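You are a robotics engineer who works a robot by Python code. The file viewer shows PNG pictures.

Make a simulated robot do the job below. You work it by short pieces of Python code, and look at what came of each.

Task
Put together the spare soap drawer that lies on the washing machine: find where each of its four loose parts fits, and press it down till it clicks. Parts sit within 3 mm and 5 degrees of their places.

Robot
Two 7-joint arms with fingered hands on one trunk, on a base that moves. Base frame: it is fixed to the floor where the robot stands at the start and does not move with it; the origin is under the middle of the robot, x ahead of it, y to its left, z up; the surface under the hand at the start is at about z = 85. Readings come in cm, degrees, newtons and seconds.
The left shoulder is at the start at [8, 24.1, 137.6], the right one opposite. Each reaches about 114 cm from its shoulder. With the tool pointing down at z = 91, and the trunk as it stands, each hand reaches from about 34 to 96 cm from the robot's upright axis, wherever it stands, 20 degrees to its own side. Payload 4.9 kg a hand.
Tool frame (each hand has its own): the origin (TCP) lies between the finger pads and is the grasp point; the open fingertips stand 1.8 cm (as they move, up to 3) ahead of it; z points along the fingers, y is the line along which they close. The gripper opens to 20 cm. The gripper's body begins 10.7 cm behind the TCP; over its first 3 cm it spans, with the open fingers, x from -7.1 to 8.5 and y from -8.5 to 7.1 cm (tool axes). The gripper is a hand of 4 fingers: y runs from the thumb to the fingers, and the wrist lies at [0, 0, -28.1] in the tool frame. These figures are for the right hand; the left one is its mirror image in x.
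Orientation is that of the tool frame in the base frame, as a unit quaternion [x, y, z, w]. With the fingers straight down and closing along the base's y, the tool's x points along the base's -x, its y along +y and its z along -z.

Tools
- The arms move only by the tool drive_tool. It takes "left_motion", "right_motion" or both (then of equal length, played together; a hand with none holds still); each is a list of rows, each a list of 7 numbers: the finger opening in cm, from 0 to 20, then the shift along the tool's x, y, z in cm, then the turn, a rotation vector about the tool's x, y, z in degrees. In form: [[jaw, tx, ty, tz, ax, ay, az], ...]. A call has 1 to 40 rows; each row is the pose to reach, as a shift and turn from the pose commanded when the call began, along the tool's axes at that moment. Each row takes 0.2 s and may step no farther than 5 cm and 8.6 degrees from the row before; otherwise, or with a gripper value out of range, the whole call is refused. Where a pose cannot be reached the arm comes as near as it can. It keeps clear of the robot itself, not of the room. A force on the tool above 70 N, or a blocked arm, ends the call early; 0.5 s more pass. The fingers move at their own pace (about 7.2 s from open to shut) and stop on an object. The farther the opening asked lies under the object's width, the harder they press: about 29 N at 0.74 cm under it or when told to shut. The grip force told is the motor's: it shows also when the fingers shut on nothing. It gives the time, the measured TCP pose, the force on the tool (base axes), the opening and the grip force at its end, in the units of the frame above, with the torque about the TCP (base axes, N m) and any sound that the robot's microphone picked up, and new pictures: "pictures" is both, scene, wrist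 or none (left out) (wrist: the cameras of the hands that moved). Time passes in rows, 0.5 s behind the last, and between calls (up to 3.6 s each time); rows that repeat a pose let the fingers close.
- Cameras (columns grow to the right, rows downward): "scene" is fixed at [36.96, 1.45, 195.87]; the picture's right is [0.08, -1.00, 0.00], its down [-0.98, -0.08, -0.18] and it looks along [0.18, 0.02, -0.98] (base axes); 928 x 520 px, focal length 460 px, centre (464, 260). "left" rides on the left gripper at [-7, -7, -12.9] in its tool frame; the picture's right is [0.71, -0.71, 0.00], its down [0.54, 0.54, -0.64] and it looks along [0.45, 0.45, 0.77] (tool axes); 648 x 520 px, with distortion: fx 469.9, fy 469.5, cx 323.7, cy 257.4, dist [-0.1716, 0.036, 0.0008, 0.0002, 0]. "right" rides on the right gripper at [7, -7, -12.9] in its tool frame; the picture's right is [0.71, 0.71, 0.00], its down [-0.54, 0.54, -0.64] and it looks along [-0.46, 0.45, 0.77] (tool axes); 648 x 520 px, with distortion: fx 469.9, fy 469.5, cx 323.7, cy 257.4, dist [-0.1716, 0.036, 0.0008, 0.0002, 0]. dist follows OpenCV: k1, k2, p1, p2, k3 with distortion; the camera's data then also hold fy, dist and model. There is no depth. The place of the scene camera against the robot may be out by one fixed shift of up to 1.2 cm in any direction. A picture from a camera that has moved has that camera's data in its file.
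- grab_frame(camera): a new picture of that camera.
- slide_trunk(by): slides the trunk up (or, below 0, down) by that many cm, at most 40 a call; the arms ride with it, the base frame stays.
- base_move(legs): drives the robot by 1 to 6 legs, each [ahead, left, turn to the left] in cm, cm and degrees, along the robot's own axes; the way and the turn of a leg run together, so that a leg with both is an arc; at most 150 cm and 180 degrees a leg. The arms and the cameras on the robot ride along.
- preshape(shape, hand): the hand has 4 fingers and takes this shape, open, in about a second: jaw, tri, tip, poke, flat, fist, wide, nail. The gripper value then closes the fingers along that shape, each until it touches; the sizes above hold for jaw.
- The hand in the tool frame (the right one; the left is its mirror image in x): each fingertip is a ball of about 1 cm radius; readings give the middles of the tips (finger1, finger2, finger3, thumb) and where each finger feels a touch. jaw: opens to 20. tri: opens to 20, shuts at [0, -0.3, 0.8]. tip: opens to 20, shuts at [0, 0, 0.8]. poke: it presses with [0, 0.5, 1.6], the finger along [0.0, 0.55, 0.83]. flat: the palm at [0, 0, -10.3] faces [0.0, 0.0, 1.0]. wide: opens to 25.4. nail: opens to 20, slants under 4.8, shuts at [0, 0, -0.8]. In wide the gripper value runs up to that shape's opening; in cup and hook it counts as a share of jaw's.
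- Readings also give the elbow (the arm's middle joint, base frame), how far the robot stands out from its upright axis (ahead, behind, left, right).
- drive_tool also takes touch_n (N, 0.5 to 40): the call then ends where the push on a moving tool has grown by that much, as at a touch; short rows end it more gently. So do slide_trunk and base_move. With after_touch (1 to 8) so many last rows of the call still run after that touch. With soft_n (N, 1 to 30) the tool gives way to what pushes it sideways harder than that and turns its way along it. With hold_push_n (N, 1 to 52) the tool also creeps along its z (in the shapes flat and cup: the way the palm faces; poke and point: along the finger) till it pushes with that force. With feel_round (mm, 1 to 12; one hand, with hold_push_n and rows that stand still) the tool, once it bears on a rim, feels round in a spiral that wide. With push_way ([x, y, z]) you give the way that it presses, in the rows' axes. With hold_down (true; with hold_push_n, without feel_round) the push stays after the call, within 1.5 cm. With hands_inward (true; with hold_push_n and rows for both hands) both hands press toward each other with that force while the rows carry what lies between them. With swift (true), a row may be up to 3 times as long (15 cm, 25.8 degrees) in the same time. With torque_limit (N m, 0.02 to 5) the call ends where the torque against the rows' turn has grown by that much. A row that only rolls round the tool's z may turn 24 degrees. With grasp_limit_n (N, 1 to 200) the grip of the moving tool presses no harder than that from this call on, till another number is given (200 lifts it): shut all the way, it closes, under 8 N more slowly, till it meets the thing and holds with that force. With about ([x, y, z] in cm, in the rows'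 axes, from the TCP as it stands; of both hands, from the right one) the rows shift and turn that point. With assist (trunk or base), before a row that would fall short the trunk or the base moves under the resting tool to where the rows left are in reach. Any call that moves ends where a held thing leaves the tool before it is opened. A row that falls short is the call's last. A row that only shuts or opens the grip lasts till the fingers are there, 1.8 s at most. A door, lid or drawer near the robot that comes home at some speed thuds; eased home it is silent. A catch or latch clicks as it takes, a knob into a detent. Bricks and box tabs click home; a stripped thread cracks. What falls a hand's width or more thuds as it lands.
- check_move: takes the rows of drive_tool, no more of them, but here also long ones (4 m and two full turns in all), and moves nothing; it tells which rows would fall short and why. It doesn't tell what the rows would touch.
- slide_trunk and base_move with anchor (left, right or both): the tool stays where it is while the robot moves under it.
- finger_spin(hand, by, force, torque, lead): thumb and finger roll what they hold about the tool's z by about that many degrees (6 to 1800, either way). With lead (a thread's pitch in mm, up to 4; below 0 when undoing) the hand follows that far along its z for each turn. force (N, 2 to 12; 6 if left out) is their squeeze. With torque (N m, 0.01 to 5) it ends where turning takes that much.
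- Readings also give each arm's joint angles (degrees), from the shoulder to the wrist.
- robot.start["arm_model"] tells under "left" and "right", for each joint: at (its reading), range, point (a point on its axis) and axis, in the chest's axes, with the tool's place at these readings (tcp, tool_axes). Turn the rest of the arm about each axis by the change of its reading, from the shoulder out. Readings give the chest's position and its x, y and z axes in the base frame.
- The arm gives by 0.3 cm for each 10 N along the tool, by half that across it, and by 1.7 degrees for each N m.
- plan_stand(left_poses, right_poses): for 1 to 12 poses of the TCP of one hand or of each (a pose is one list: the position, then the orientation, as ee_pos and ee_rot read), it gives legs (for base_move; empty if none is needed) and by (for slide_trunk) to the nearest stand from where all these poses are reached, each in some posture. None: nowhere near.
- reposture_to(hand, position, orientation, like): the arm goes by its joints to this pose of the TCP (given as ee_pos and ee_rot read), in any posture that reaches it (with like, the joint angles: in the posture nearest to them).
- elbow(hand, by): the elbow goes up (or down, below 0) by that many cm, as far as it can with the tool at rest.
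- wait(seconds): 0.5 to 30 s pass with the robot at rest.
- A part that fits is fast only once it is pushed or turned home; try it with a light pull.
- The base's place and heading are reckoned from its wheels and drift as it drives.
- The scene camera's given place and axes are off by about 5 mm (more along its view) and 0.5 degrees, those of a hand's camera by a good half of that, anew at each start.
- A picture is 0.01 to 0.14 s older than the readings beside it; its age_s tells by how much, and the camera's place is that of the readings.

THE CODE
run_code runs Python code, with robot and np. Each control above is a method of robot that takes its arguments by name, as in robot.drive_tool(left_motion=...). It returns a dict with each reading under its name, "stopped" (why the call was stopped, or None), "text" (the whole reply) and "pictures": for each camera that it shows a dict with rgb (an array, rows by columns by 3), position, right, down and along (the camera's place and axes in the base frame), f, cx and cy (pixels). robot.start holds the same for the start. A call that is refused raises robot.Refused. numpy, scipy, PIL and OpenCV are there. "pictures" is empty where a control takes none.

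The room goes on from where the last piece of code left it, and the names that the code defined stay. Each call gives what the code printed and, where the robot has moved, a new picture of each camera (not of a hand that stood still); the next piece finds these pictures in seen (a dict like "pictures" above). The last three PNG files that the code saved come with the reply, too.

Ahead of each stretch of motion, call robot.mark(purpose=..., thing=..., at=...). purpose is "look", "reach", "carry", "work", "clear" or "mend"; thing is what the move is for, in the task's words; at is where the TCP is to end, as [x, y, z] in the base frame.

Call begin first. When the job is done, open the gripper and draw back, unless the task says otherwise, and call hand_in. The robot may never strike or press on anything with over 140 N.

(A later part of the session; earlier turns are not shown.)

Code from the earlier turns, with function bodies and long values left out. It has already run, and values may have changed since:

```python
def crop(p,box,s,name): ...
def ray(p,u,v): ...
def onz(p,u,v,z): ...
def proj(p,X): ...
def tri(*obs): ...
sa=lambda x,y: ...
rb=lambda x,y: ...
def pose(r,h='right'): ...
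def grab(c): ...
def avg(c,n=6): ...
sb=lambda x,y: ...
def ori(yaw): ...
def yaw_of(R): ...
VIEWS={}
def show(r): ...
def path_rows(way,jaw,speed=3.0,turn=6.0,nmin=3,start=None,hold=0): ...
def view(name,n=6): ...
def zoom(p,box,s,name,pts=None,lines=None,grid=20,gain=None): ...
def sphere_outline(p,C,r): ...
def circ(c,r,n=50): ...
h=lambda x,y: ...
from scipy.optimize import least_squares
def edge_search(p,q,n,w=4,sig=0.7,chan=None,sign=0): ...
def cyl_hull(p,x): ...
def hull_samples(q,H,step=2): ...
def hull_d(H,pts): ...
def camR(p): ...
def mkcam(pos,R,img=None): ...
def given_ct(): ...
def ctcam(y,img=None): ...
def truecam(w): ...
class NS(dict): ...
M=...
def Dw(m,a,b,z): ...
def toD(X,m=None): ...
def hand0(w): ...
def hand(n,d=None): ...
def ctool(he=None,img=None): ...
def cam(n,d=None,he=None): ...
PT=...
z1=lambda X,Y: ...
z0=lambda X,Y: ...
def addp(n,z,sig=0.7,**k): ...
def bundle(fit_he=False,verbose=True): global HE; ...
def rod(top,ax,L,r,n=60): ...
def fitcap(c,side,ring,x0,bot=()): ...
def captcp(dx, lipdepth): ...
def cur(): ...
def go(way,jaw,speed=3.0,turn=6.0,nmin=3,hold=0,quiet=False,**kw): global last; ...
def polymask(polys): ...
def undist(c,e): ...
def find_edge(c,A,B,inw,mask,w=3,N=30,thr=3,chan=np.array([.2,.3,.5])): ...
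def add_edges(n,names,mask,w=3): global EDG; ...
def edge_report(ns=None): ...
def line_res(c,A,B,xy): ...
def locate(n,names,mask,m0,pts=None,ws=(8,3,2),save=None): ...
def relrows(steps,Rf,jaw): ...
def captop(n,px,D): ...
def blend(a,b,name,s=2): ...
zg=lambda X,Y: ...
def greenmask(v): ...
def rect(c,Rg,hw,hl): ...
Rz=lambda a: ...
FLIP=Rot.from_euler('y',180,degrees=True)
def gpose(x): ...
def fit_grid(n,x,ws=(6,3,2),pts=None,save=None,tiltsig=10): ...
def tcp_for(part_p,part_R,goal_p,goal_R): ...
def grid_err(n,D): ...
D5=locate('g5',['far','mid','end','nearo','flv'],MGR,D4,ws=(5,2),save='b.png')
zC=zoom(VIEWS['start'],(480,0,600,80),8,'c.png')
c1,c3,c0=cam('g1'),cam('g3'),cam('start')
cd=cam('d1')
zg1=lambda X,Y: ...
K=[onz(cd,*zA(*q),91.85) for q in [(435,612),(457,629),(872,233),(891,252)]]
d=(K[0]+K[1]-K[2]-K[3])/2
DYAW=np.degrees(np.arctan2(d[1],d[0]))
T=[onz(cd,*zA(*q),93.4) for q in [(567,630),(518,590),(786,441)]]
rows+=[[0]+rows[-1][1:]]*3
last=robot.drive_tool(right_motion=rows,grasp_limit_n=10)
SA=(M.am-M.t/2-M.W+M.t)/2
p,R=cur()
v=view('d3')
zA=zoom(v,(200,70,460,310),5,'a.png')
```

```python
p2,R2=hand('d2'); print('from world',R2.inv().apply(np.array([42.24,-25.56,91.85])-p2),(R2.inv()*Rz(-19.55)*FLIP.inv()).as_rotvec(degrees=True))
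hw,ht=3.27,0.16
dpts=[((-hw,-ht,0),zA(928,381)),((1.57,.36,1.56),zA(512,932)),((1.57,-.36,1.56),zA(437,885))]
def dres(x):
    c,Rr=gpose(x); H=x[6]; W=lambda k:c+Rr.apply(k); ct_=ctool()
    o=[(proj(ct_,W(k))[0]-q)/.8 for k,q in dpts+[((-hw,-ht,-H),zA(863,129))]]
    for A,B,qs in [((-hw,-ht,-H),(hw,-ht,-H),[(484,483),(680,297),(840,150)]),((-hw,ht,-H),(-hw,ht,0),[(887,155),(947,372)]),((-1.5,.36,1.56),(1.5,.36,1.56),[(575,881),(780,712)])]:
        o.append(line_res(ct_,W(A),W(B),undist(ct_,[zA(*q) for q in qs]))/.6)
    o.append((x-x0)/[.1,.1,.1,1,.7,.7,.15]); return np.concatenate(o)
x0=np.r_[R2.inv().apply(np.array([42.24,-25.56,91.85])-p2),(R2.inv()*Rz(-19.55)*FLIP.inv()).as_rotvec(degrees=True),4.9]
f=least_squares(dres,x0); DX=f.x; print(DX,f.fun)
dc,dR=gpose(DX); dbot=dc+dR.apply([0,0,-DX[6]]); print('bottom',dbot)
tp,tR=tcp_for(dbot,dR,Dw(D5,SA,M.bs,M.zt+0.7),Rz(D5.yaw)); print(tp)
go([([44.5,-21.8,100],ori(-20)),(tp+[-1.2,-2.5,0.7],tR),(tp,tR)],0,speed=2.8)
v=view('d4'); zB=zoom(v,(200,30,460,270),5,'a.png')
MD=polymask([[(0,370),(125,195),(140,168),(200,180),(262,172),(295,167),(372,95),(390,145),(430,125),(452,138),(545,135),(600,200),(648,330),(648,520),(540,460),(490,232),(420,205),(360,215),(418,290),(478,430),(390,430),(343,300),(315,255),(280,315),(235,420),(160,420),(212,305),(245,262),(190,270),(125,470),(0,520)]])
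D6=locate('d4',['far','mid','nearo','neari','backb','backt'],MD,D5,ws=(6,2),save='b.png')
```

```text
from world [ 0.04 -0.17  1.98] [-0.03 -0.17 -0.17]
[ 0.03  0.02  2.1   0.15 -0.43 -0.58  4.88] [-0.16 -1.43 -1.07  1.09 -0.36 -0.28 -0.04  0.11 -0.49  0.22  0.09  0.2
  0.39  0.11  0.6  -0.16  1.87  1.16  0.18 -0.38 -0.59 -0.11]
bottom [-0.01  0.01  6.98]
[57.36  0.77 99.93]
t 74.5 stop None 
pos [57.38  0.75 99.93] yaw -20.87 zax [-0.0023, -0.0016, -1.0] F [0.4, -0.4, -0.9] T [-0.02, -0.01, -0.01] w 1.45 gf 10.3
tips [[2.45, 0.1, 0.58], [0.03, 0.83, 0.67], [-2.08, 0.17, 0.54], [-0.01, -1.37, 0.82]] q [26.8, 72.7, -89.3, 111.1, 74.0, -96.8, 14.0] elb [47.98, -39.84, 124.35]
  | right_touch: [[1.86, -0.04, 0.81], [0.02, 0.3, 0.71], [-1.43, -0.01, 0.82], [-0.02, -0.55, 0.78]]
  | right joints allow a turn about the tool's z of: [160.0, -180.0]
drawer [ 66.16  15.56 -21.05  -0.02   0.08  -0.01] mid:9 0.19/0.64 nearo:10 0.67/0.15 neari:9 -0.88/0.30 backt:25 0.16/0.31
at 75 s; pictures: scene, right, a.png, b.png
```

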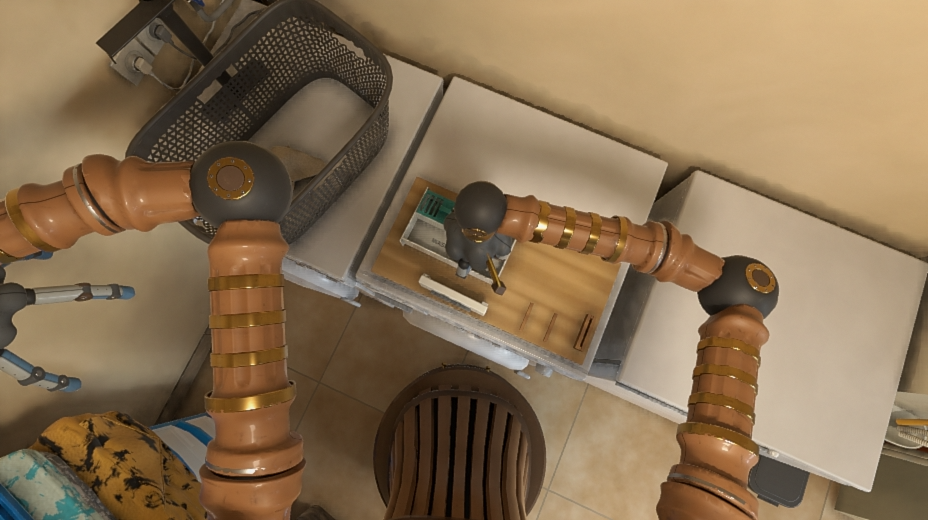

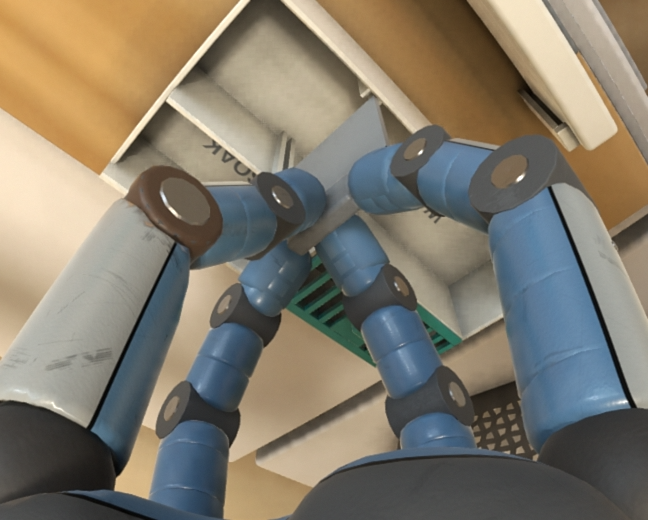

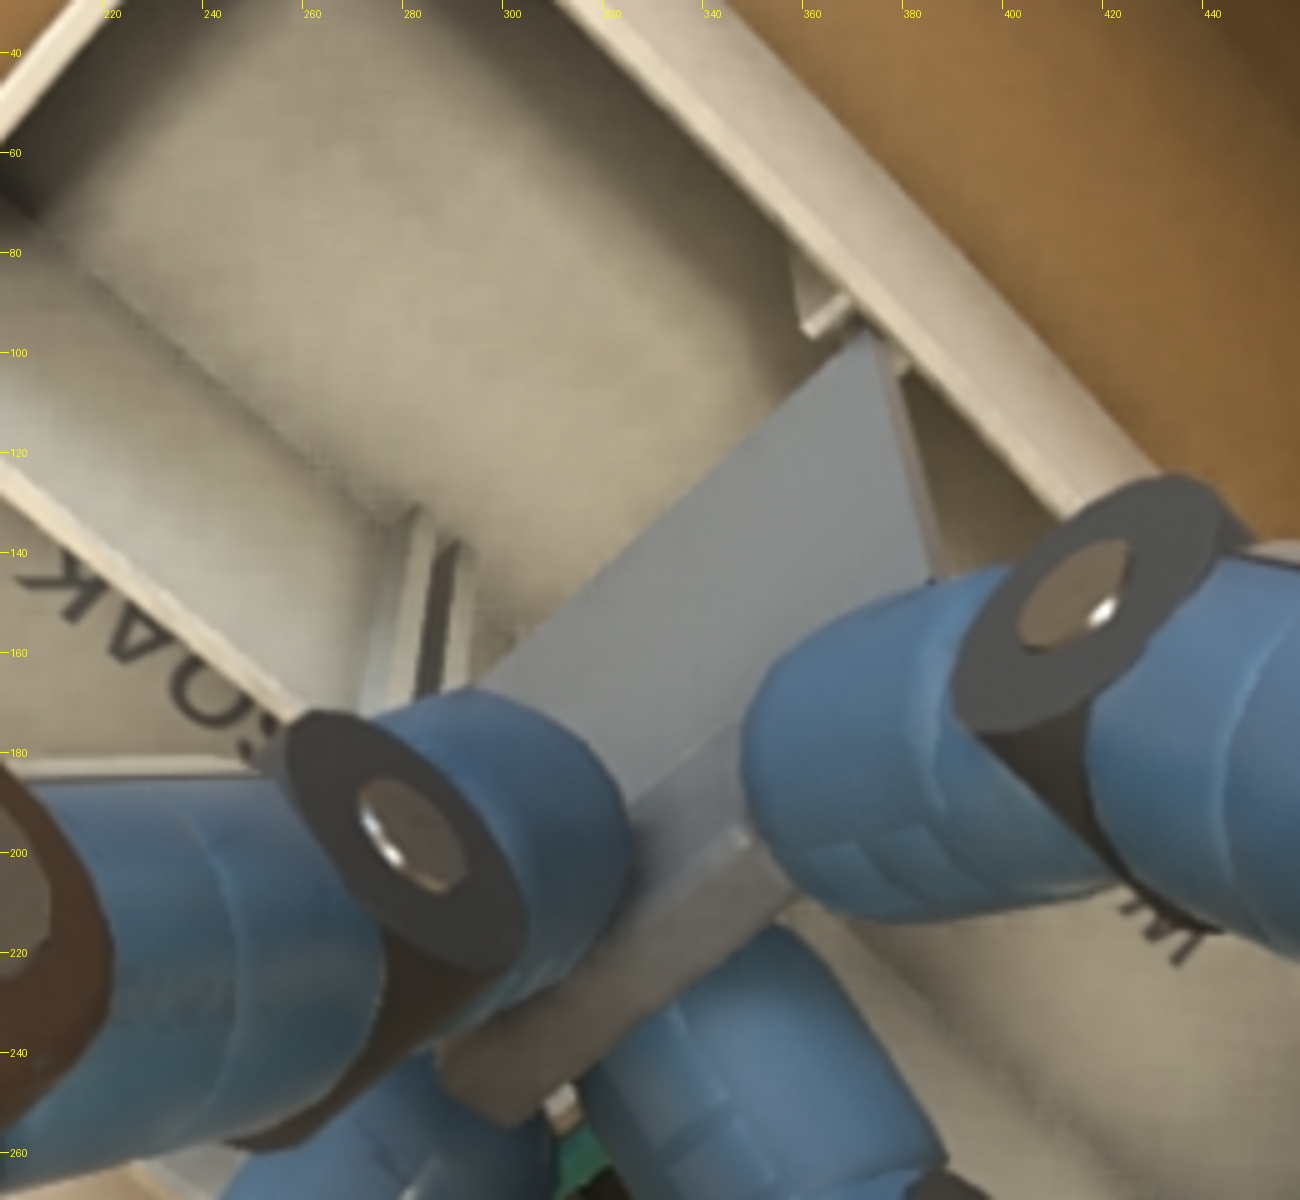

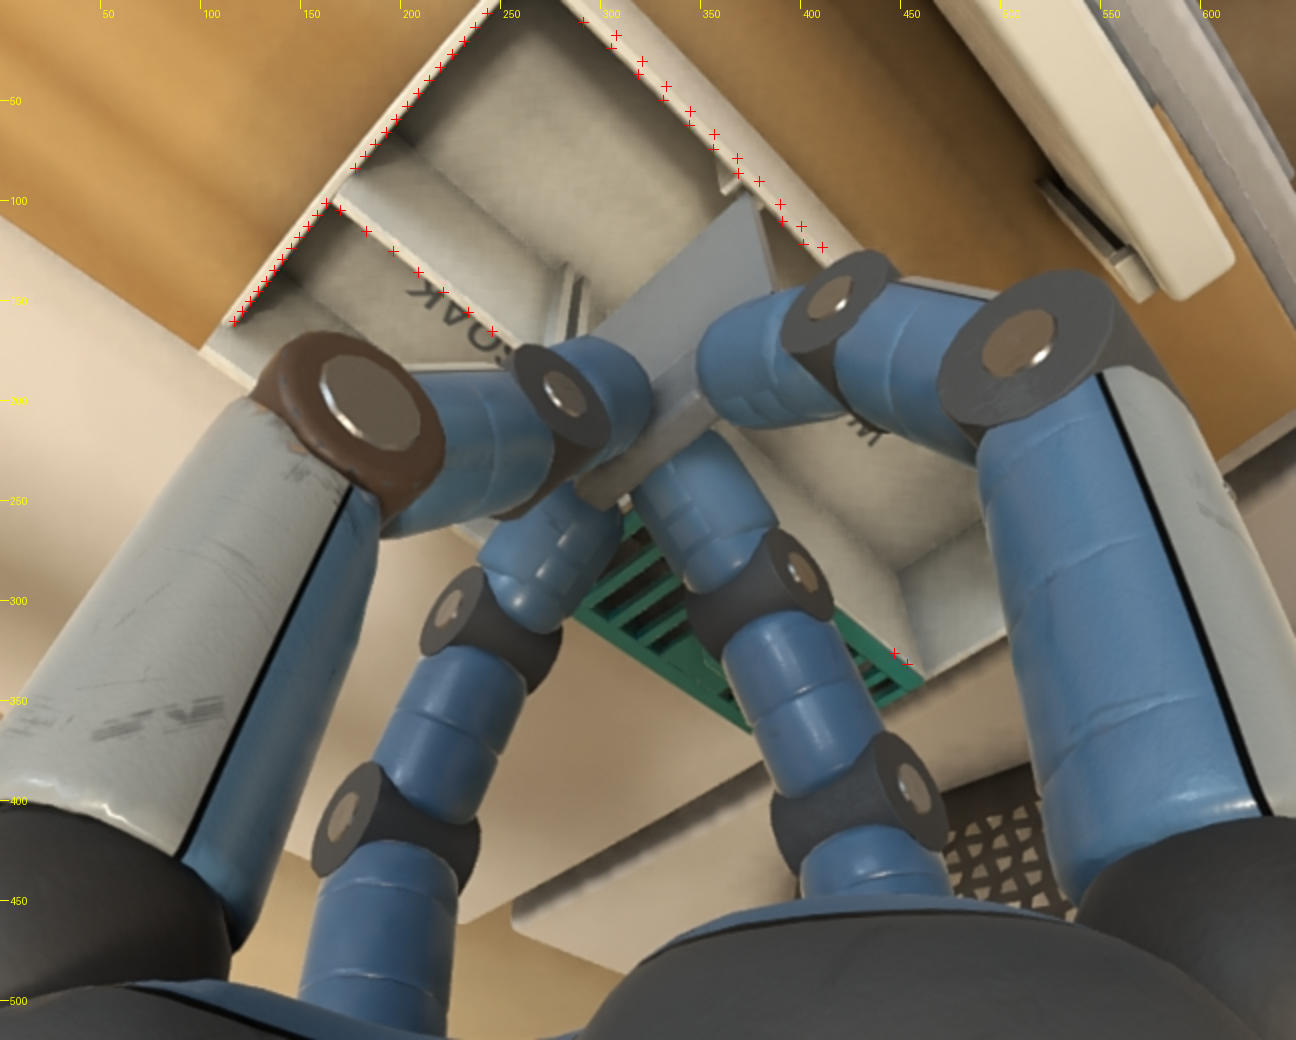

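```python
MD2=MD|polymask([[(285,305),(315,255),(420,300),(465,338),(378,368)]])
D6=locate('d4',['mid','nearb','neari','backt','end'],MD2,D5,ws=(6,2))
def div_err(n,D):
    p,R=hand(n); print('bottom rel slot',toD(p+R.apply(dbot),D)-[SA,M.bs,M.zt],'rot',(Rz(D.yaw).inv()*R*dR).as_rotvec(degrees=True))
div_err('d4',D6)
p,R=hand('d4'); c=cam('d4')
foot=np.array([p+R.apply(dbot+dR.apply([sx*hw,sy*ht,0])) for sx,sy in [(-1,-1),(1,-1),(1,1),(-1,1),(-1,-1)]]); foot2=foot.copy(); foot2[:,2]=M.zr
zoom(v,(260,70,400,190),9,'a.png',pts=[proj(c,PT[k](D6))[0] for k in ('r1n','r2n','r1m','r2m','r1mb')],lines=[proj(c,foot2)])
zF=zoom(v,(460,0,648,170),6,'b.png')
```

```text
drawer [ 66.14  15.55 -21.21  -0.1    0.08   0.23] mid:7 0.16/0.12 nearb:12 0.18/0.06 neari:9 -0.47/0.45 backt:27 -0.03/0.50 end:5 0.03/0.09
bottom rel slot [-0.01 -0.12  0.59] rot [-0.3  -0.08  0.89]
at 75 s; pictures: a.png, b.png
```

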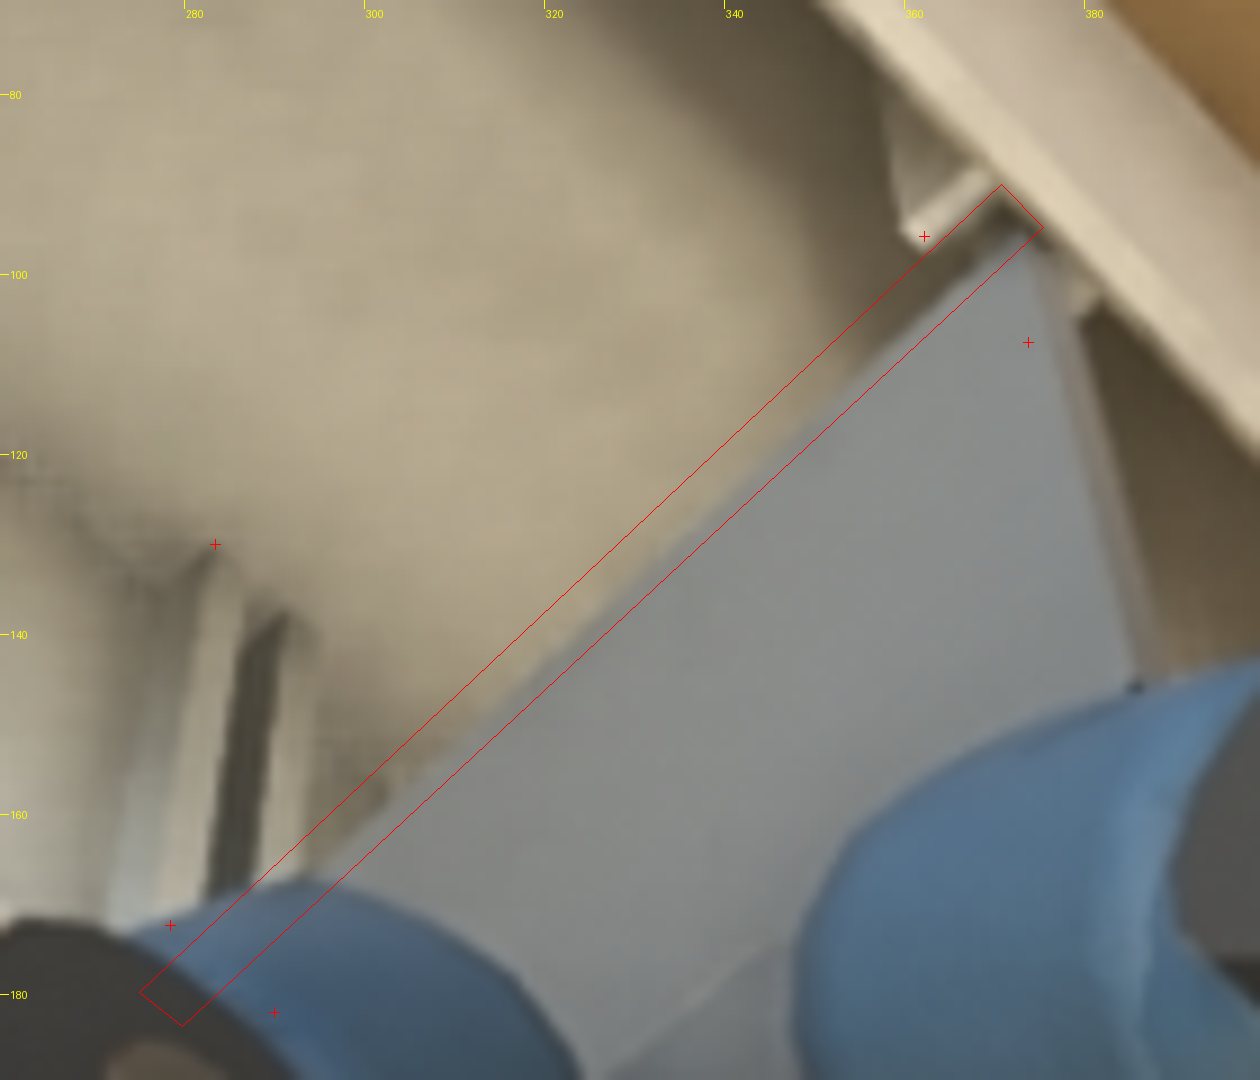

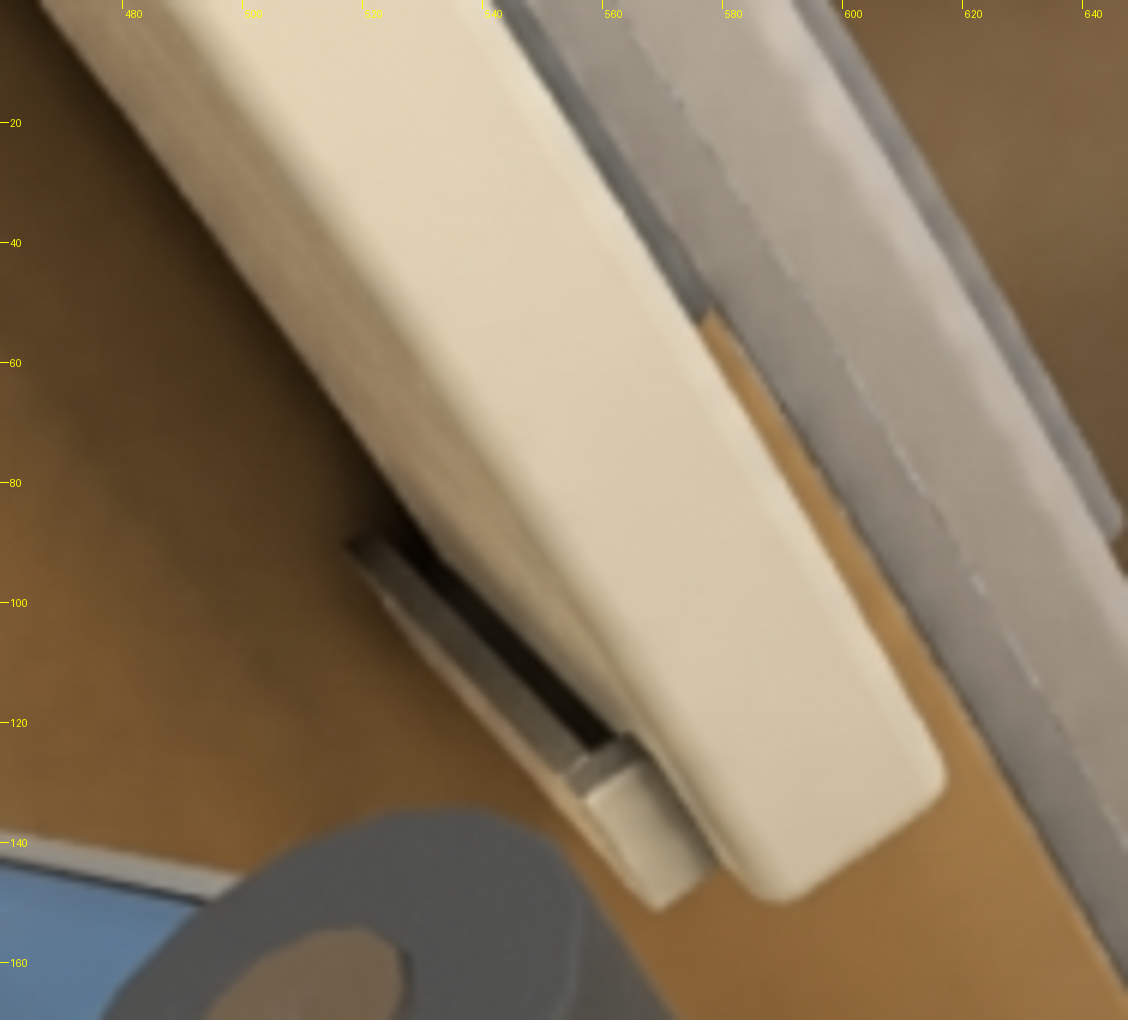

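```python
tp,tR=tcp_for(dbot,dR,Dw(D6,SA+0.02,M.bs,M.zt),Rz(D6.yaw+0.1))
p,R=cur(); Q=R.inv(); rv=(Q*tR).as_rotvec(degrees=True)
rows=[[0,*Q.apply(tp+[0,0,z_]-p),*rv] for z_ in (.5,.35,.15,-.1,-.4,-.8,-1.3,-1.8,-2.3,-2.8,-3.3,-3.8,-4.2,-4.5,-4.75,-4.95,-5.05,-5.05,-5.05)]
last=robot.drive_tool(right_motion=rows,touch_n=4); show(last)
v=view('d5'); zB=zoom(v,(200,30,460,270),5,'a.png')
D7=locate('d5',['mid','nearb','neari','backt','end'],MD2,D6,ws=(6,2)); div_err('d5',D7)
```

```text
t 78.5 stop None 
pos [57.38  0.81 94.3 ] yaw -21.9 zax [-0.0067, 0.0074, -1.0] F [-0.2, 0.5, 1.0] T [-0.04, 0.01, 0.0] w 1.45 gf 10.0
tips [[2.49, 0.1, 0.58], [0.03, 0.83, 0.67], [-2.08, 0.17, 0.54], [-0.01, -1.37, 0.82]] q [27.4, 69.2, -93.5, 108.7, 69.3, -93.1, 13.1] elb [46.97, -39.81, 121.49]
  | right_mean force: [-0.37, 0.52, 0.3]
  | right_touch: [[1.85, -0.01, 0.69], [-0.02, 0.17, 0.69], [-1.46, -0.01, 0.93], [0.03, -0.59, 0.78]]
  | right joints allow a turn about the tool's z of: [170.0, -190.0]
  | heard: snap
drawer [ 66.11  15.63 -21.41   0.01   0.02   0.16] nearb:9 0.13/0.08 neari:7 -0.12/0.65 backt:29 -0.11/0.56 end:4 -0.12/0.58
bottom rel slot [ 0.06  0.04 -5.  ] rot [0.02 0.15 0.15]
at 79 s; pictures: scene, right, a.png
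```

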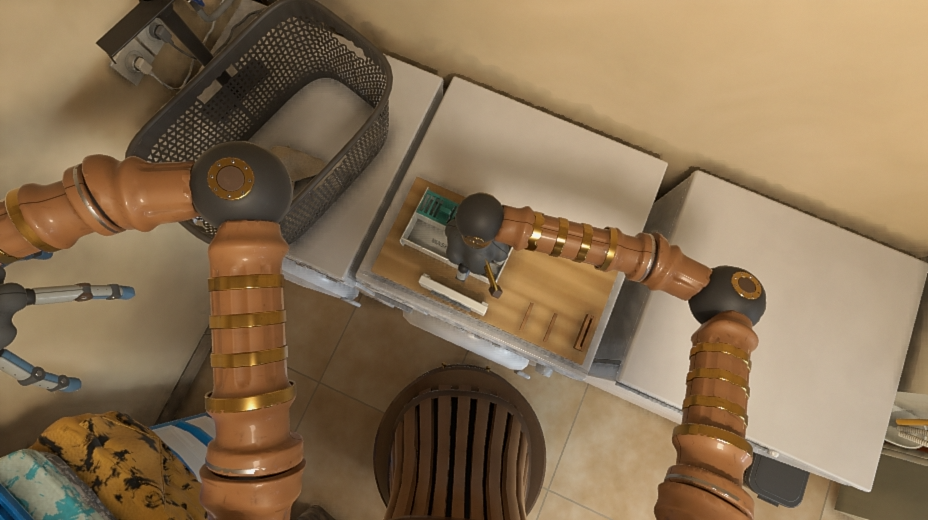

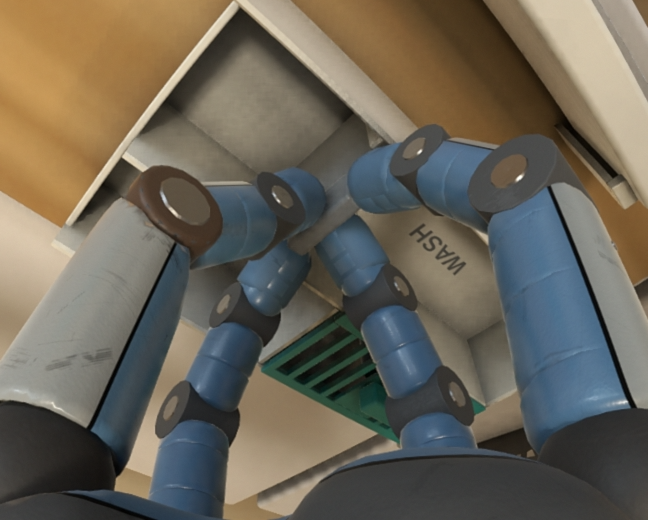

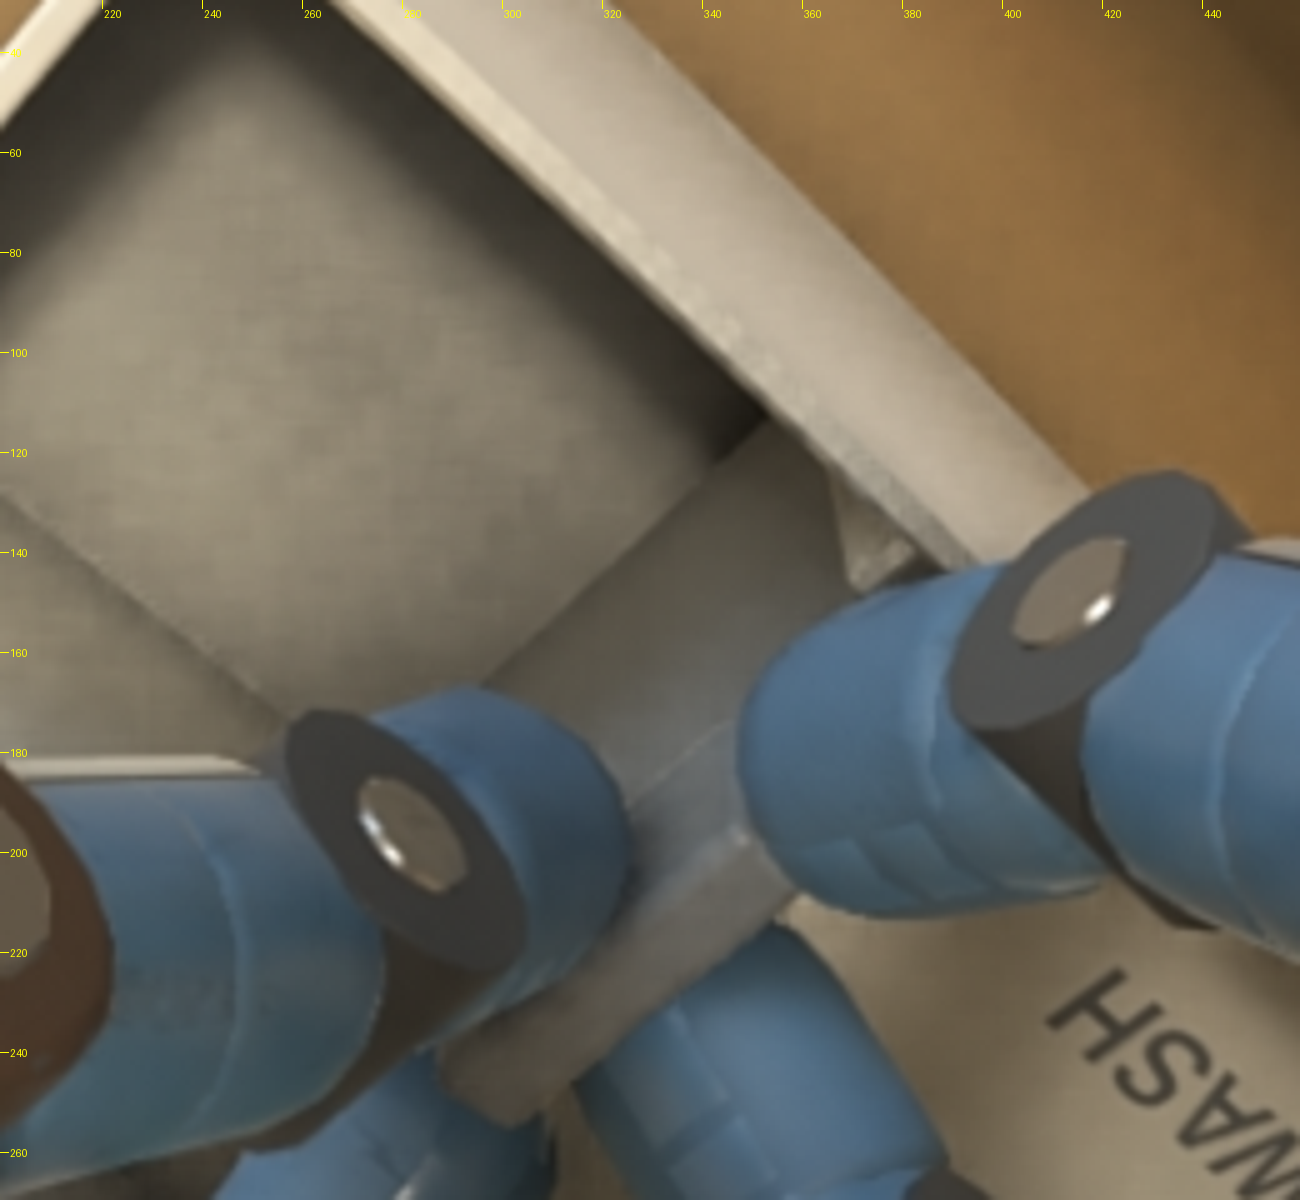

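```python
robot.mark(purpose='work',thing='grey divider of the soap drawer',at=list(pose(last)[0]))
rows=[[0,0,0,z_,0,0,0] for z_ in (.2,.4,.5,.5,.5)]
last=robot.drive_tool(right_motion=rows); show(last)
va=view('d6')
rows=[[0,0,0,z_,0,0,0] for z_ in (-.3,-.6,-.85,-.95,-.95,-.95,-.95)]
last=robot.drive_tool(right_motion=rows); show(last)
v=view('d7'); blend(va,v,'a.png')
zF5=zoom(VIEWS['d5'],(470,0,648,220),5,'b.png')
zF1=zoom(VIEWS['g1'],(470,240,550,370),6,'c.png')
```

```text
t 79.6 stop None 
pos [57.39  0.82 94.27] yaw -21.79 zax [-0.0067, 0.0074, -1.0] F [-1.7, 2.2, 14.8] T [0.01, 0.09, 0.03] w 1.47 gf 9.5
tips [[2.49, 0.1, 0.58], [0.03, 0.83, 0.67], [-2.08, 0.17, 0.54], [-0.01, -1.37, 0.82]] q [27.5, 69.0, -93.4, 108.5, 69.3, -93.0, 12.9] elb [46.67, -39.81, 121.5]
  | right_mean force: [-1.44, 1.33, 14.56]
  | right_touch: [[1.98, -0.13, 1.12], [0.0, 0.21, 0.71], [-1.63, -0.15, 1.05], [0.03, -0.62, 0.88]]
  | right joints allow a turn about the tool's z of: [170.0, -190.0]
t 81.1 stop None 
pos [57.35  0.8  94.63] yaw -21.9 zax [-0.0071, 0.0054, -1.0] F [-0.5, 0.1, 0.0] T [0.0, 0.06, -0.01] w 1.48 gf 9.7
tips [[2.49, 0.1, 0.58], [0.03, 0.83, 0.67], [-2.1, 0.05, 0.58], [-0.01, -1.37, 0.82]] q [27.4, 69.2, -93.1, 108.9, 69.5, -93.5, 13.2] elb [47.01, -39.63, 121.78]
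  | right_mean force: [-0.29, -0.28, -0.34]
  | right_touch: [[1.81, 0.09, 0.69], [-0.01, 0.2, 0.65], [-1.48, 0.03, 0.78], [0.11, -0.61, 0.8]]
  | right joints allow a turn about the tool's z of: [170.0, -190.0]
  | heard: pop
at 81 s; pictures: scene, right, a.png, b.png, c.png
```

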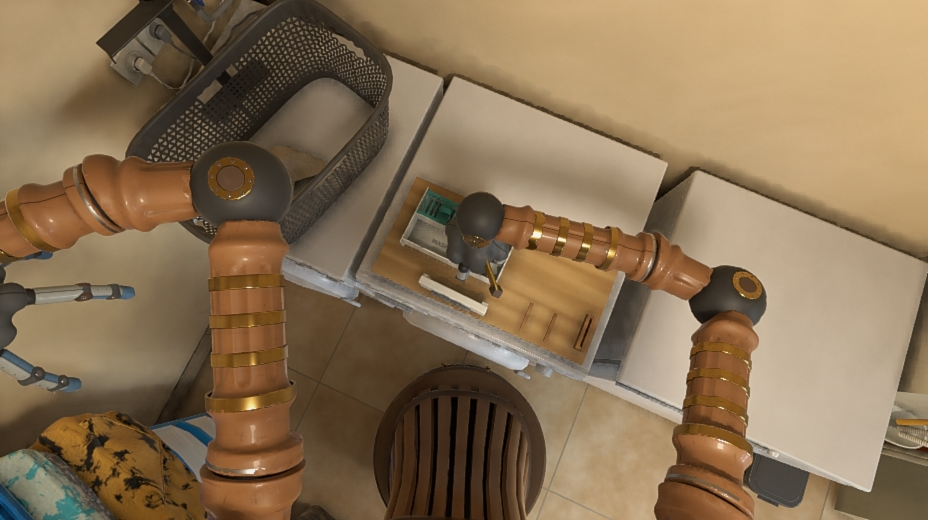

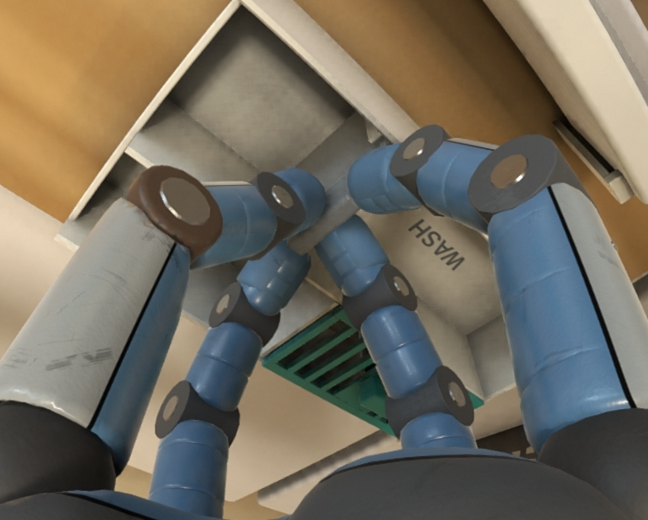

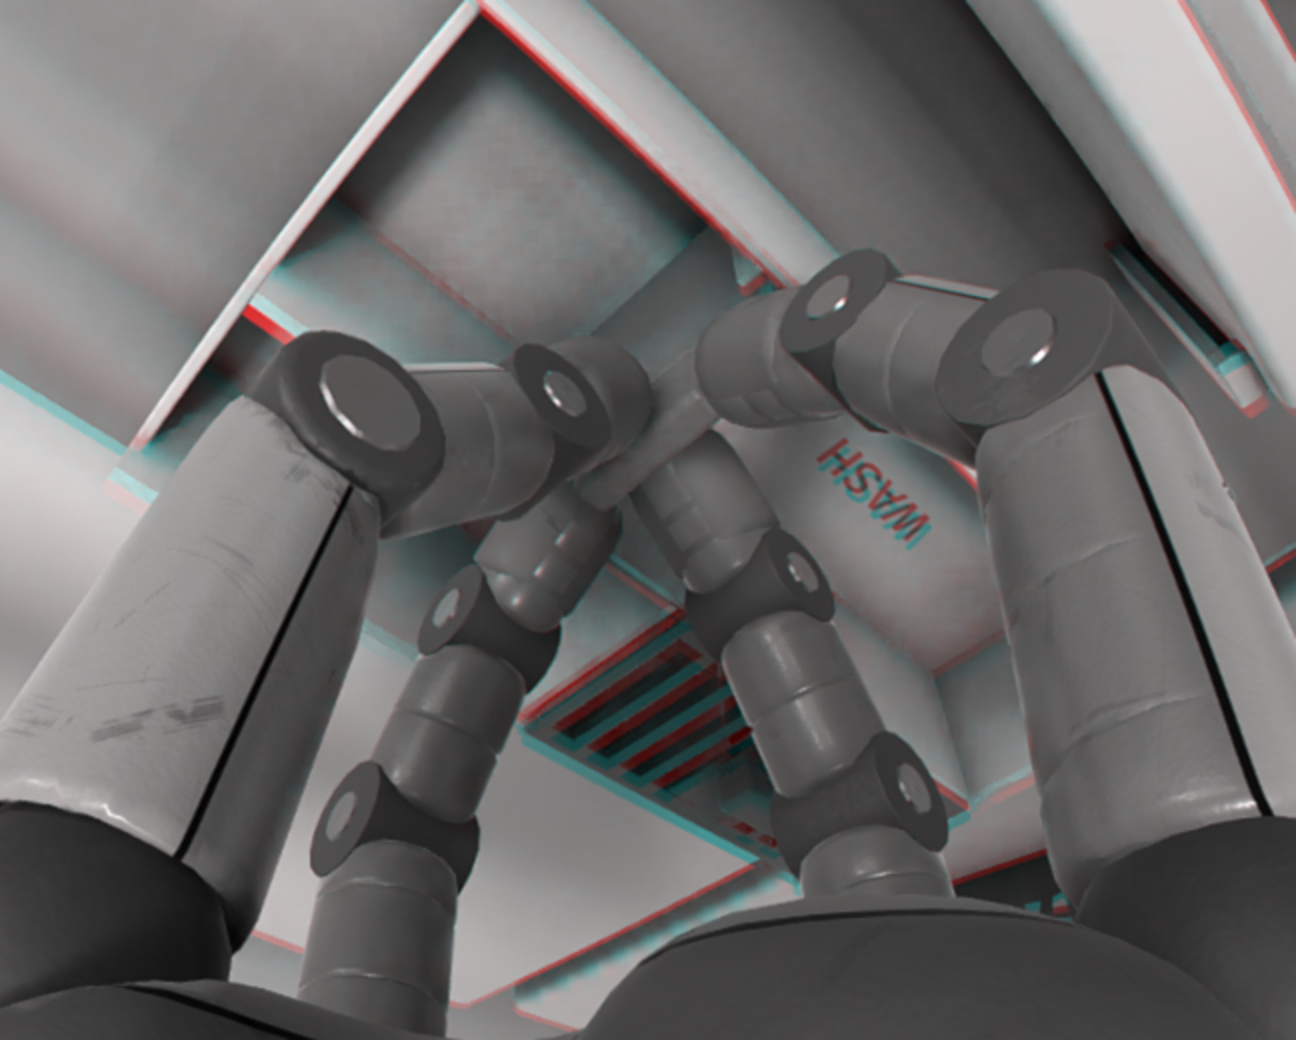

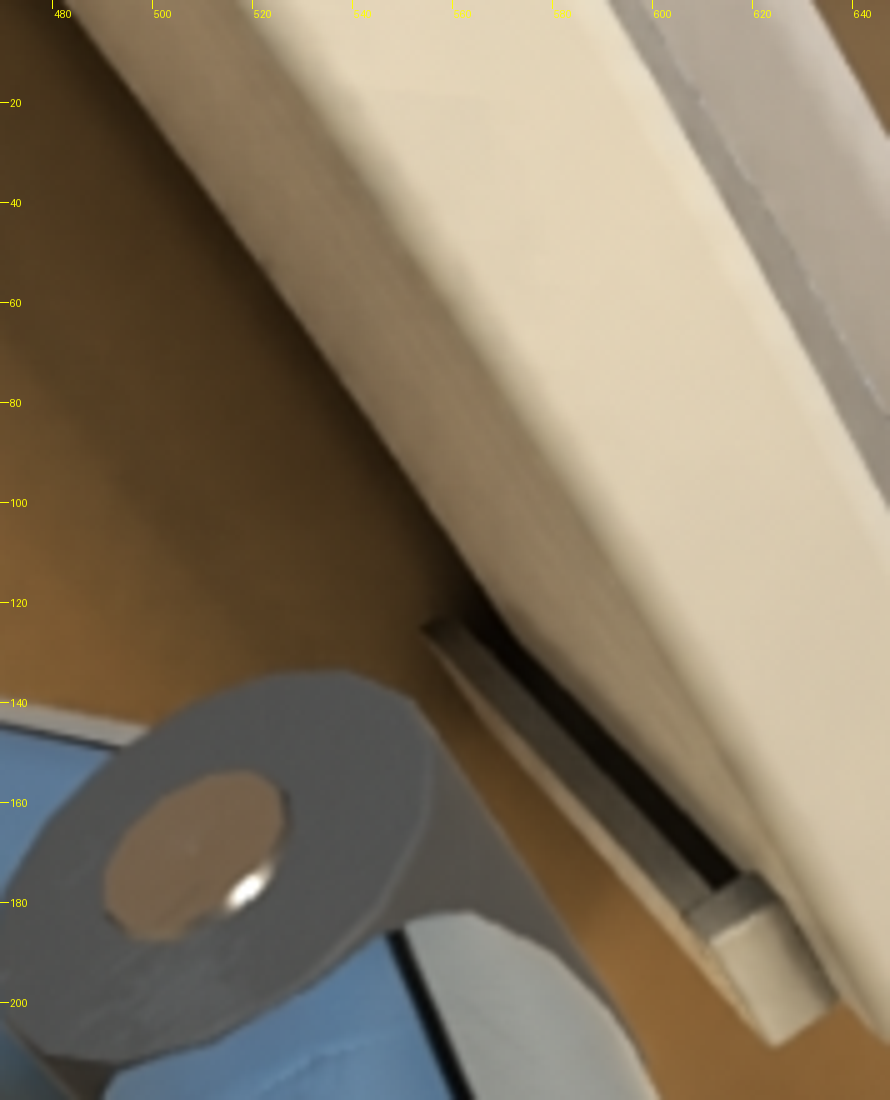

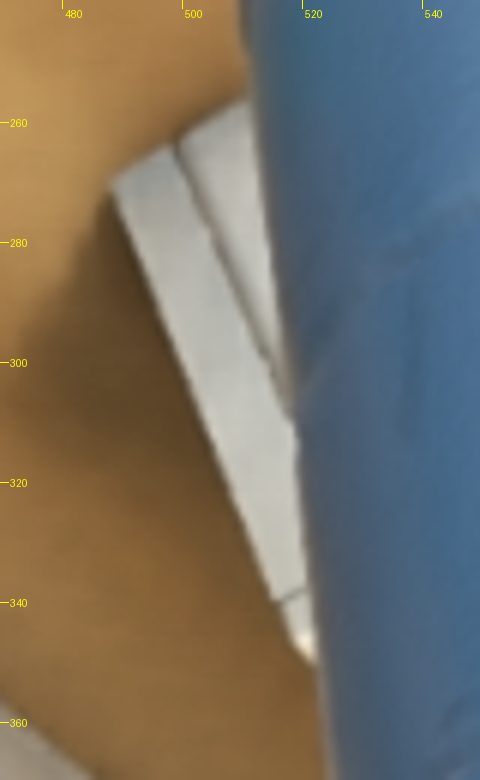

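```python
p,R=pose(last)
robot.mark(purpose='mend',thing='grey divider of the soap drawer',at=list(p+[0,0,2.6]))
Q=R.inv()
rows=[[0,*Q.apply([0,0,z_]),0,0,0] for z_ in (.4,1.0,1.7,2.3,2.6,2.6,2.3,1.7,1.1,.6,.2,-.1,-.35,-.6,-.8,-.95,-.95,-.95,-.95)]
last=robot.drive_tool(right_motion=rows); show(last)
va=view('d8')
```

```text
t 85.0 stop None 
pos [57.39  0.93 94.26] yaw -21.9 zax [-0.0035, 0.0027, -1.0] F [-2.2, -0.8, 11.7] T [-0.06, -0.03, -0.04] w 1.48 gf 10.0
tips [[2.49, 0.1, 0.58], [0.03, 0.83, 0.67], [-2.1, 0.05, 0.58], [-0.01, -1.37, 0.82]] q [27.4, 69.1, -93.4, 108.6, 69.2, -93.1, 13.1] elb [46.84, -39.53, 121.54]
  | right_mean force: [-1.47, -0.2, 12.09]
  | right_touch: [[1.9, 0.03, 0.9], [0.02, 0.27, 0.67], [-1.65, -0.08, 1.12], [0.0, -0.66, 0.8]]
  | right joints allow a turn about the tool's z of: [170.0, -190.0]
  | heard: snap
at 85 s; pictures: scene, right
```

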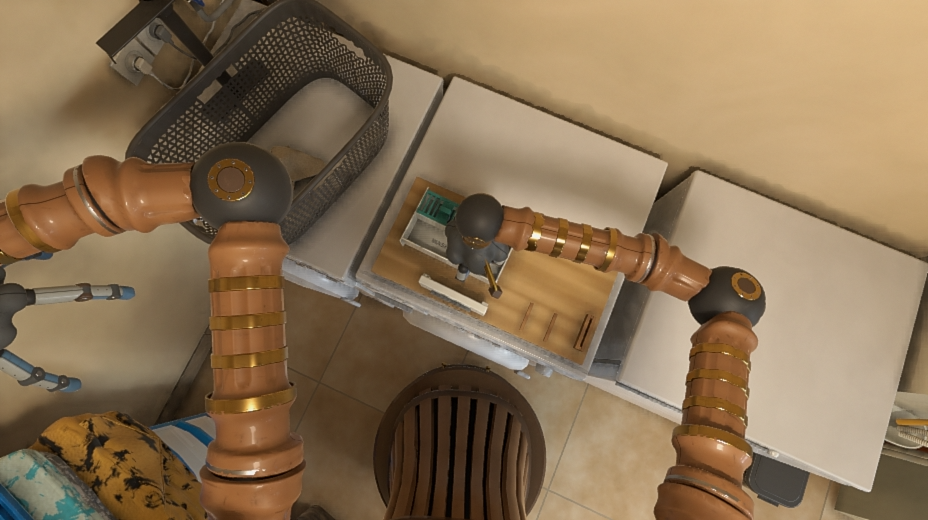

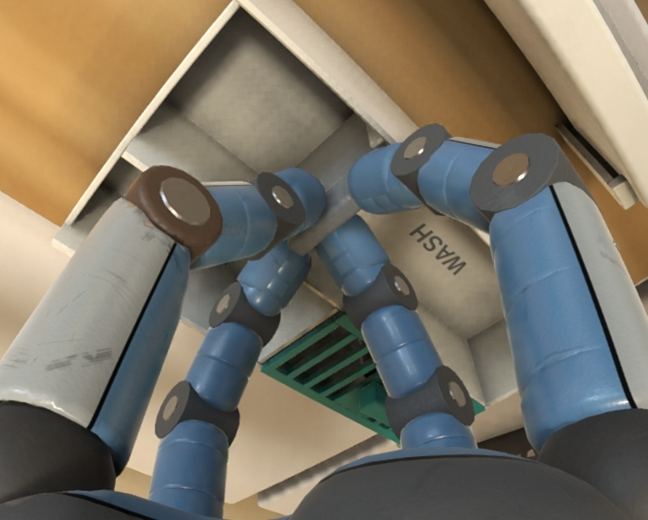

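```python
robot.mark(purpose='work',thing='grey divider of the soap drawer',at=list(pose(last)[0]+[0,0,.3]))
rows=[[0,0,0,z_,0,0,0] for z_ in (-.25,-.5,-.65,-.78,-.9,-.9,-.9,-.9)]
last=robot.drive_tool(right_motion=rows); show(last)
v=view('d9'); blend(va,v,'a.png')
```

```text
t 86.7 stop None 
pos [57.33  0.81 94.35] yaw -21.79 zax [-0.0048, 0.007, -1.0] F [0.1, -0.8, -2.0] T [-0.04, 0.01, 0.03] w 1.42 gf 9.9
tips [[2.49, 0.1, 0.58], [0.01, 0.85, 0.8], [-2.19, 0.1, 0.68], [0.03, -1.33, 0.89]] q [27.4, 69.2, -93.1, 108.8, 69.5, -93.4, 13.2] elb [46.98, -39.81, 121.61]
  | right_mean force: [0.16, -0.11, -1.75]
  | right_touch: [[1.85, -0.06, 0.61], [0.01, 0.17, 0.77], [-1.42, 0.01, 0.74], [-0.05, -0.64, 0.89]]
  | right joints allow a turn about the tool's z of: [170.0, -190.0]
at 87 s; pictures: scene, a.png
```

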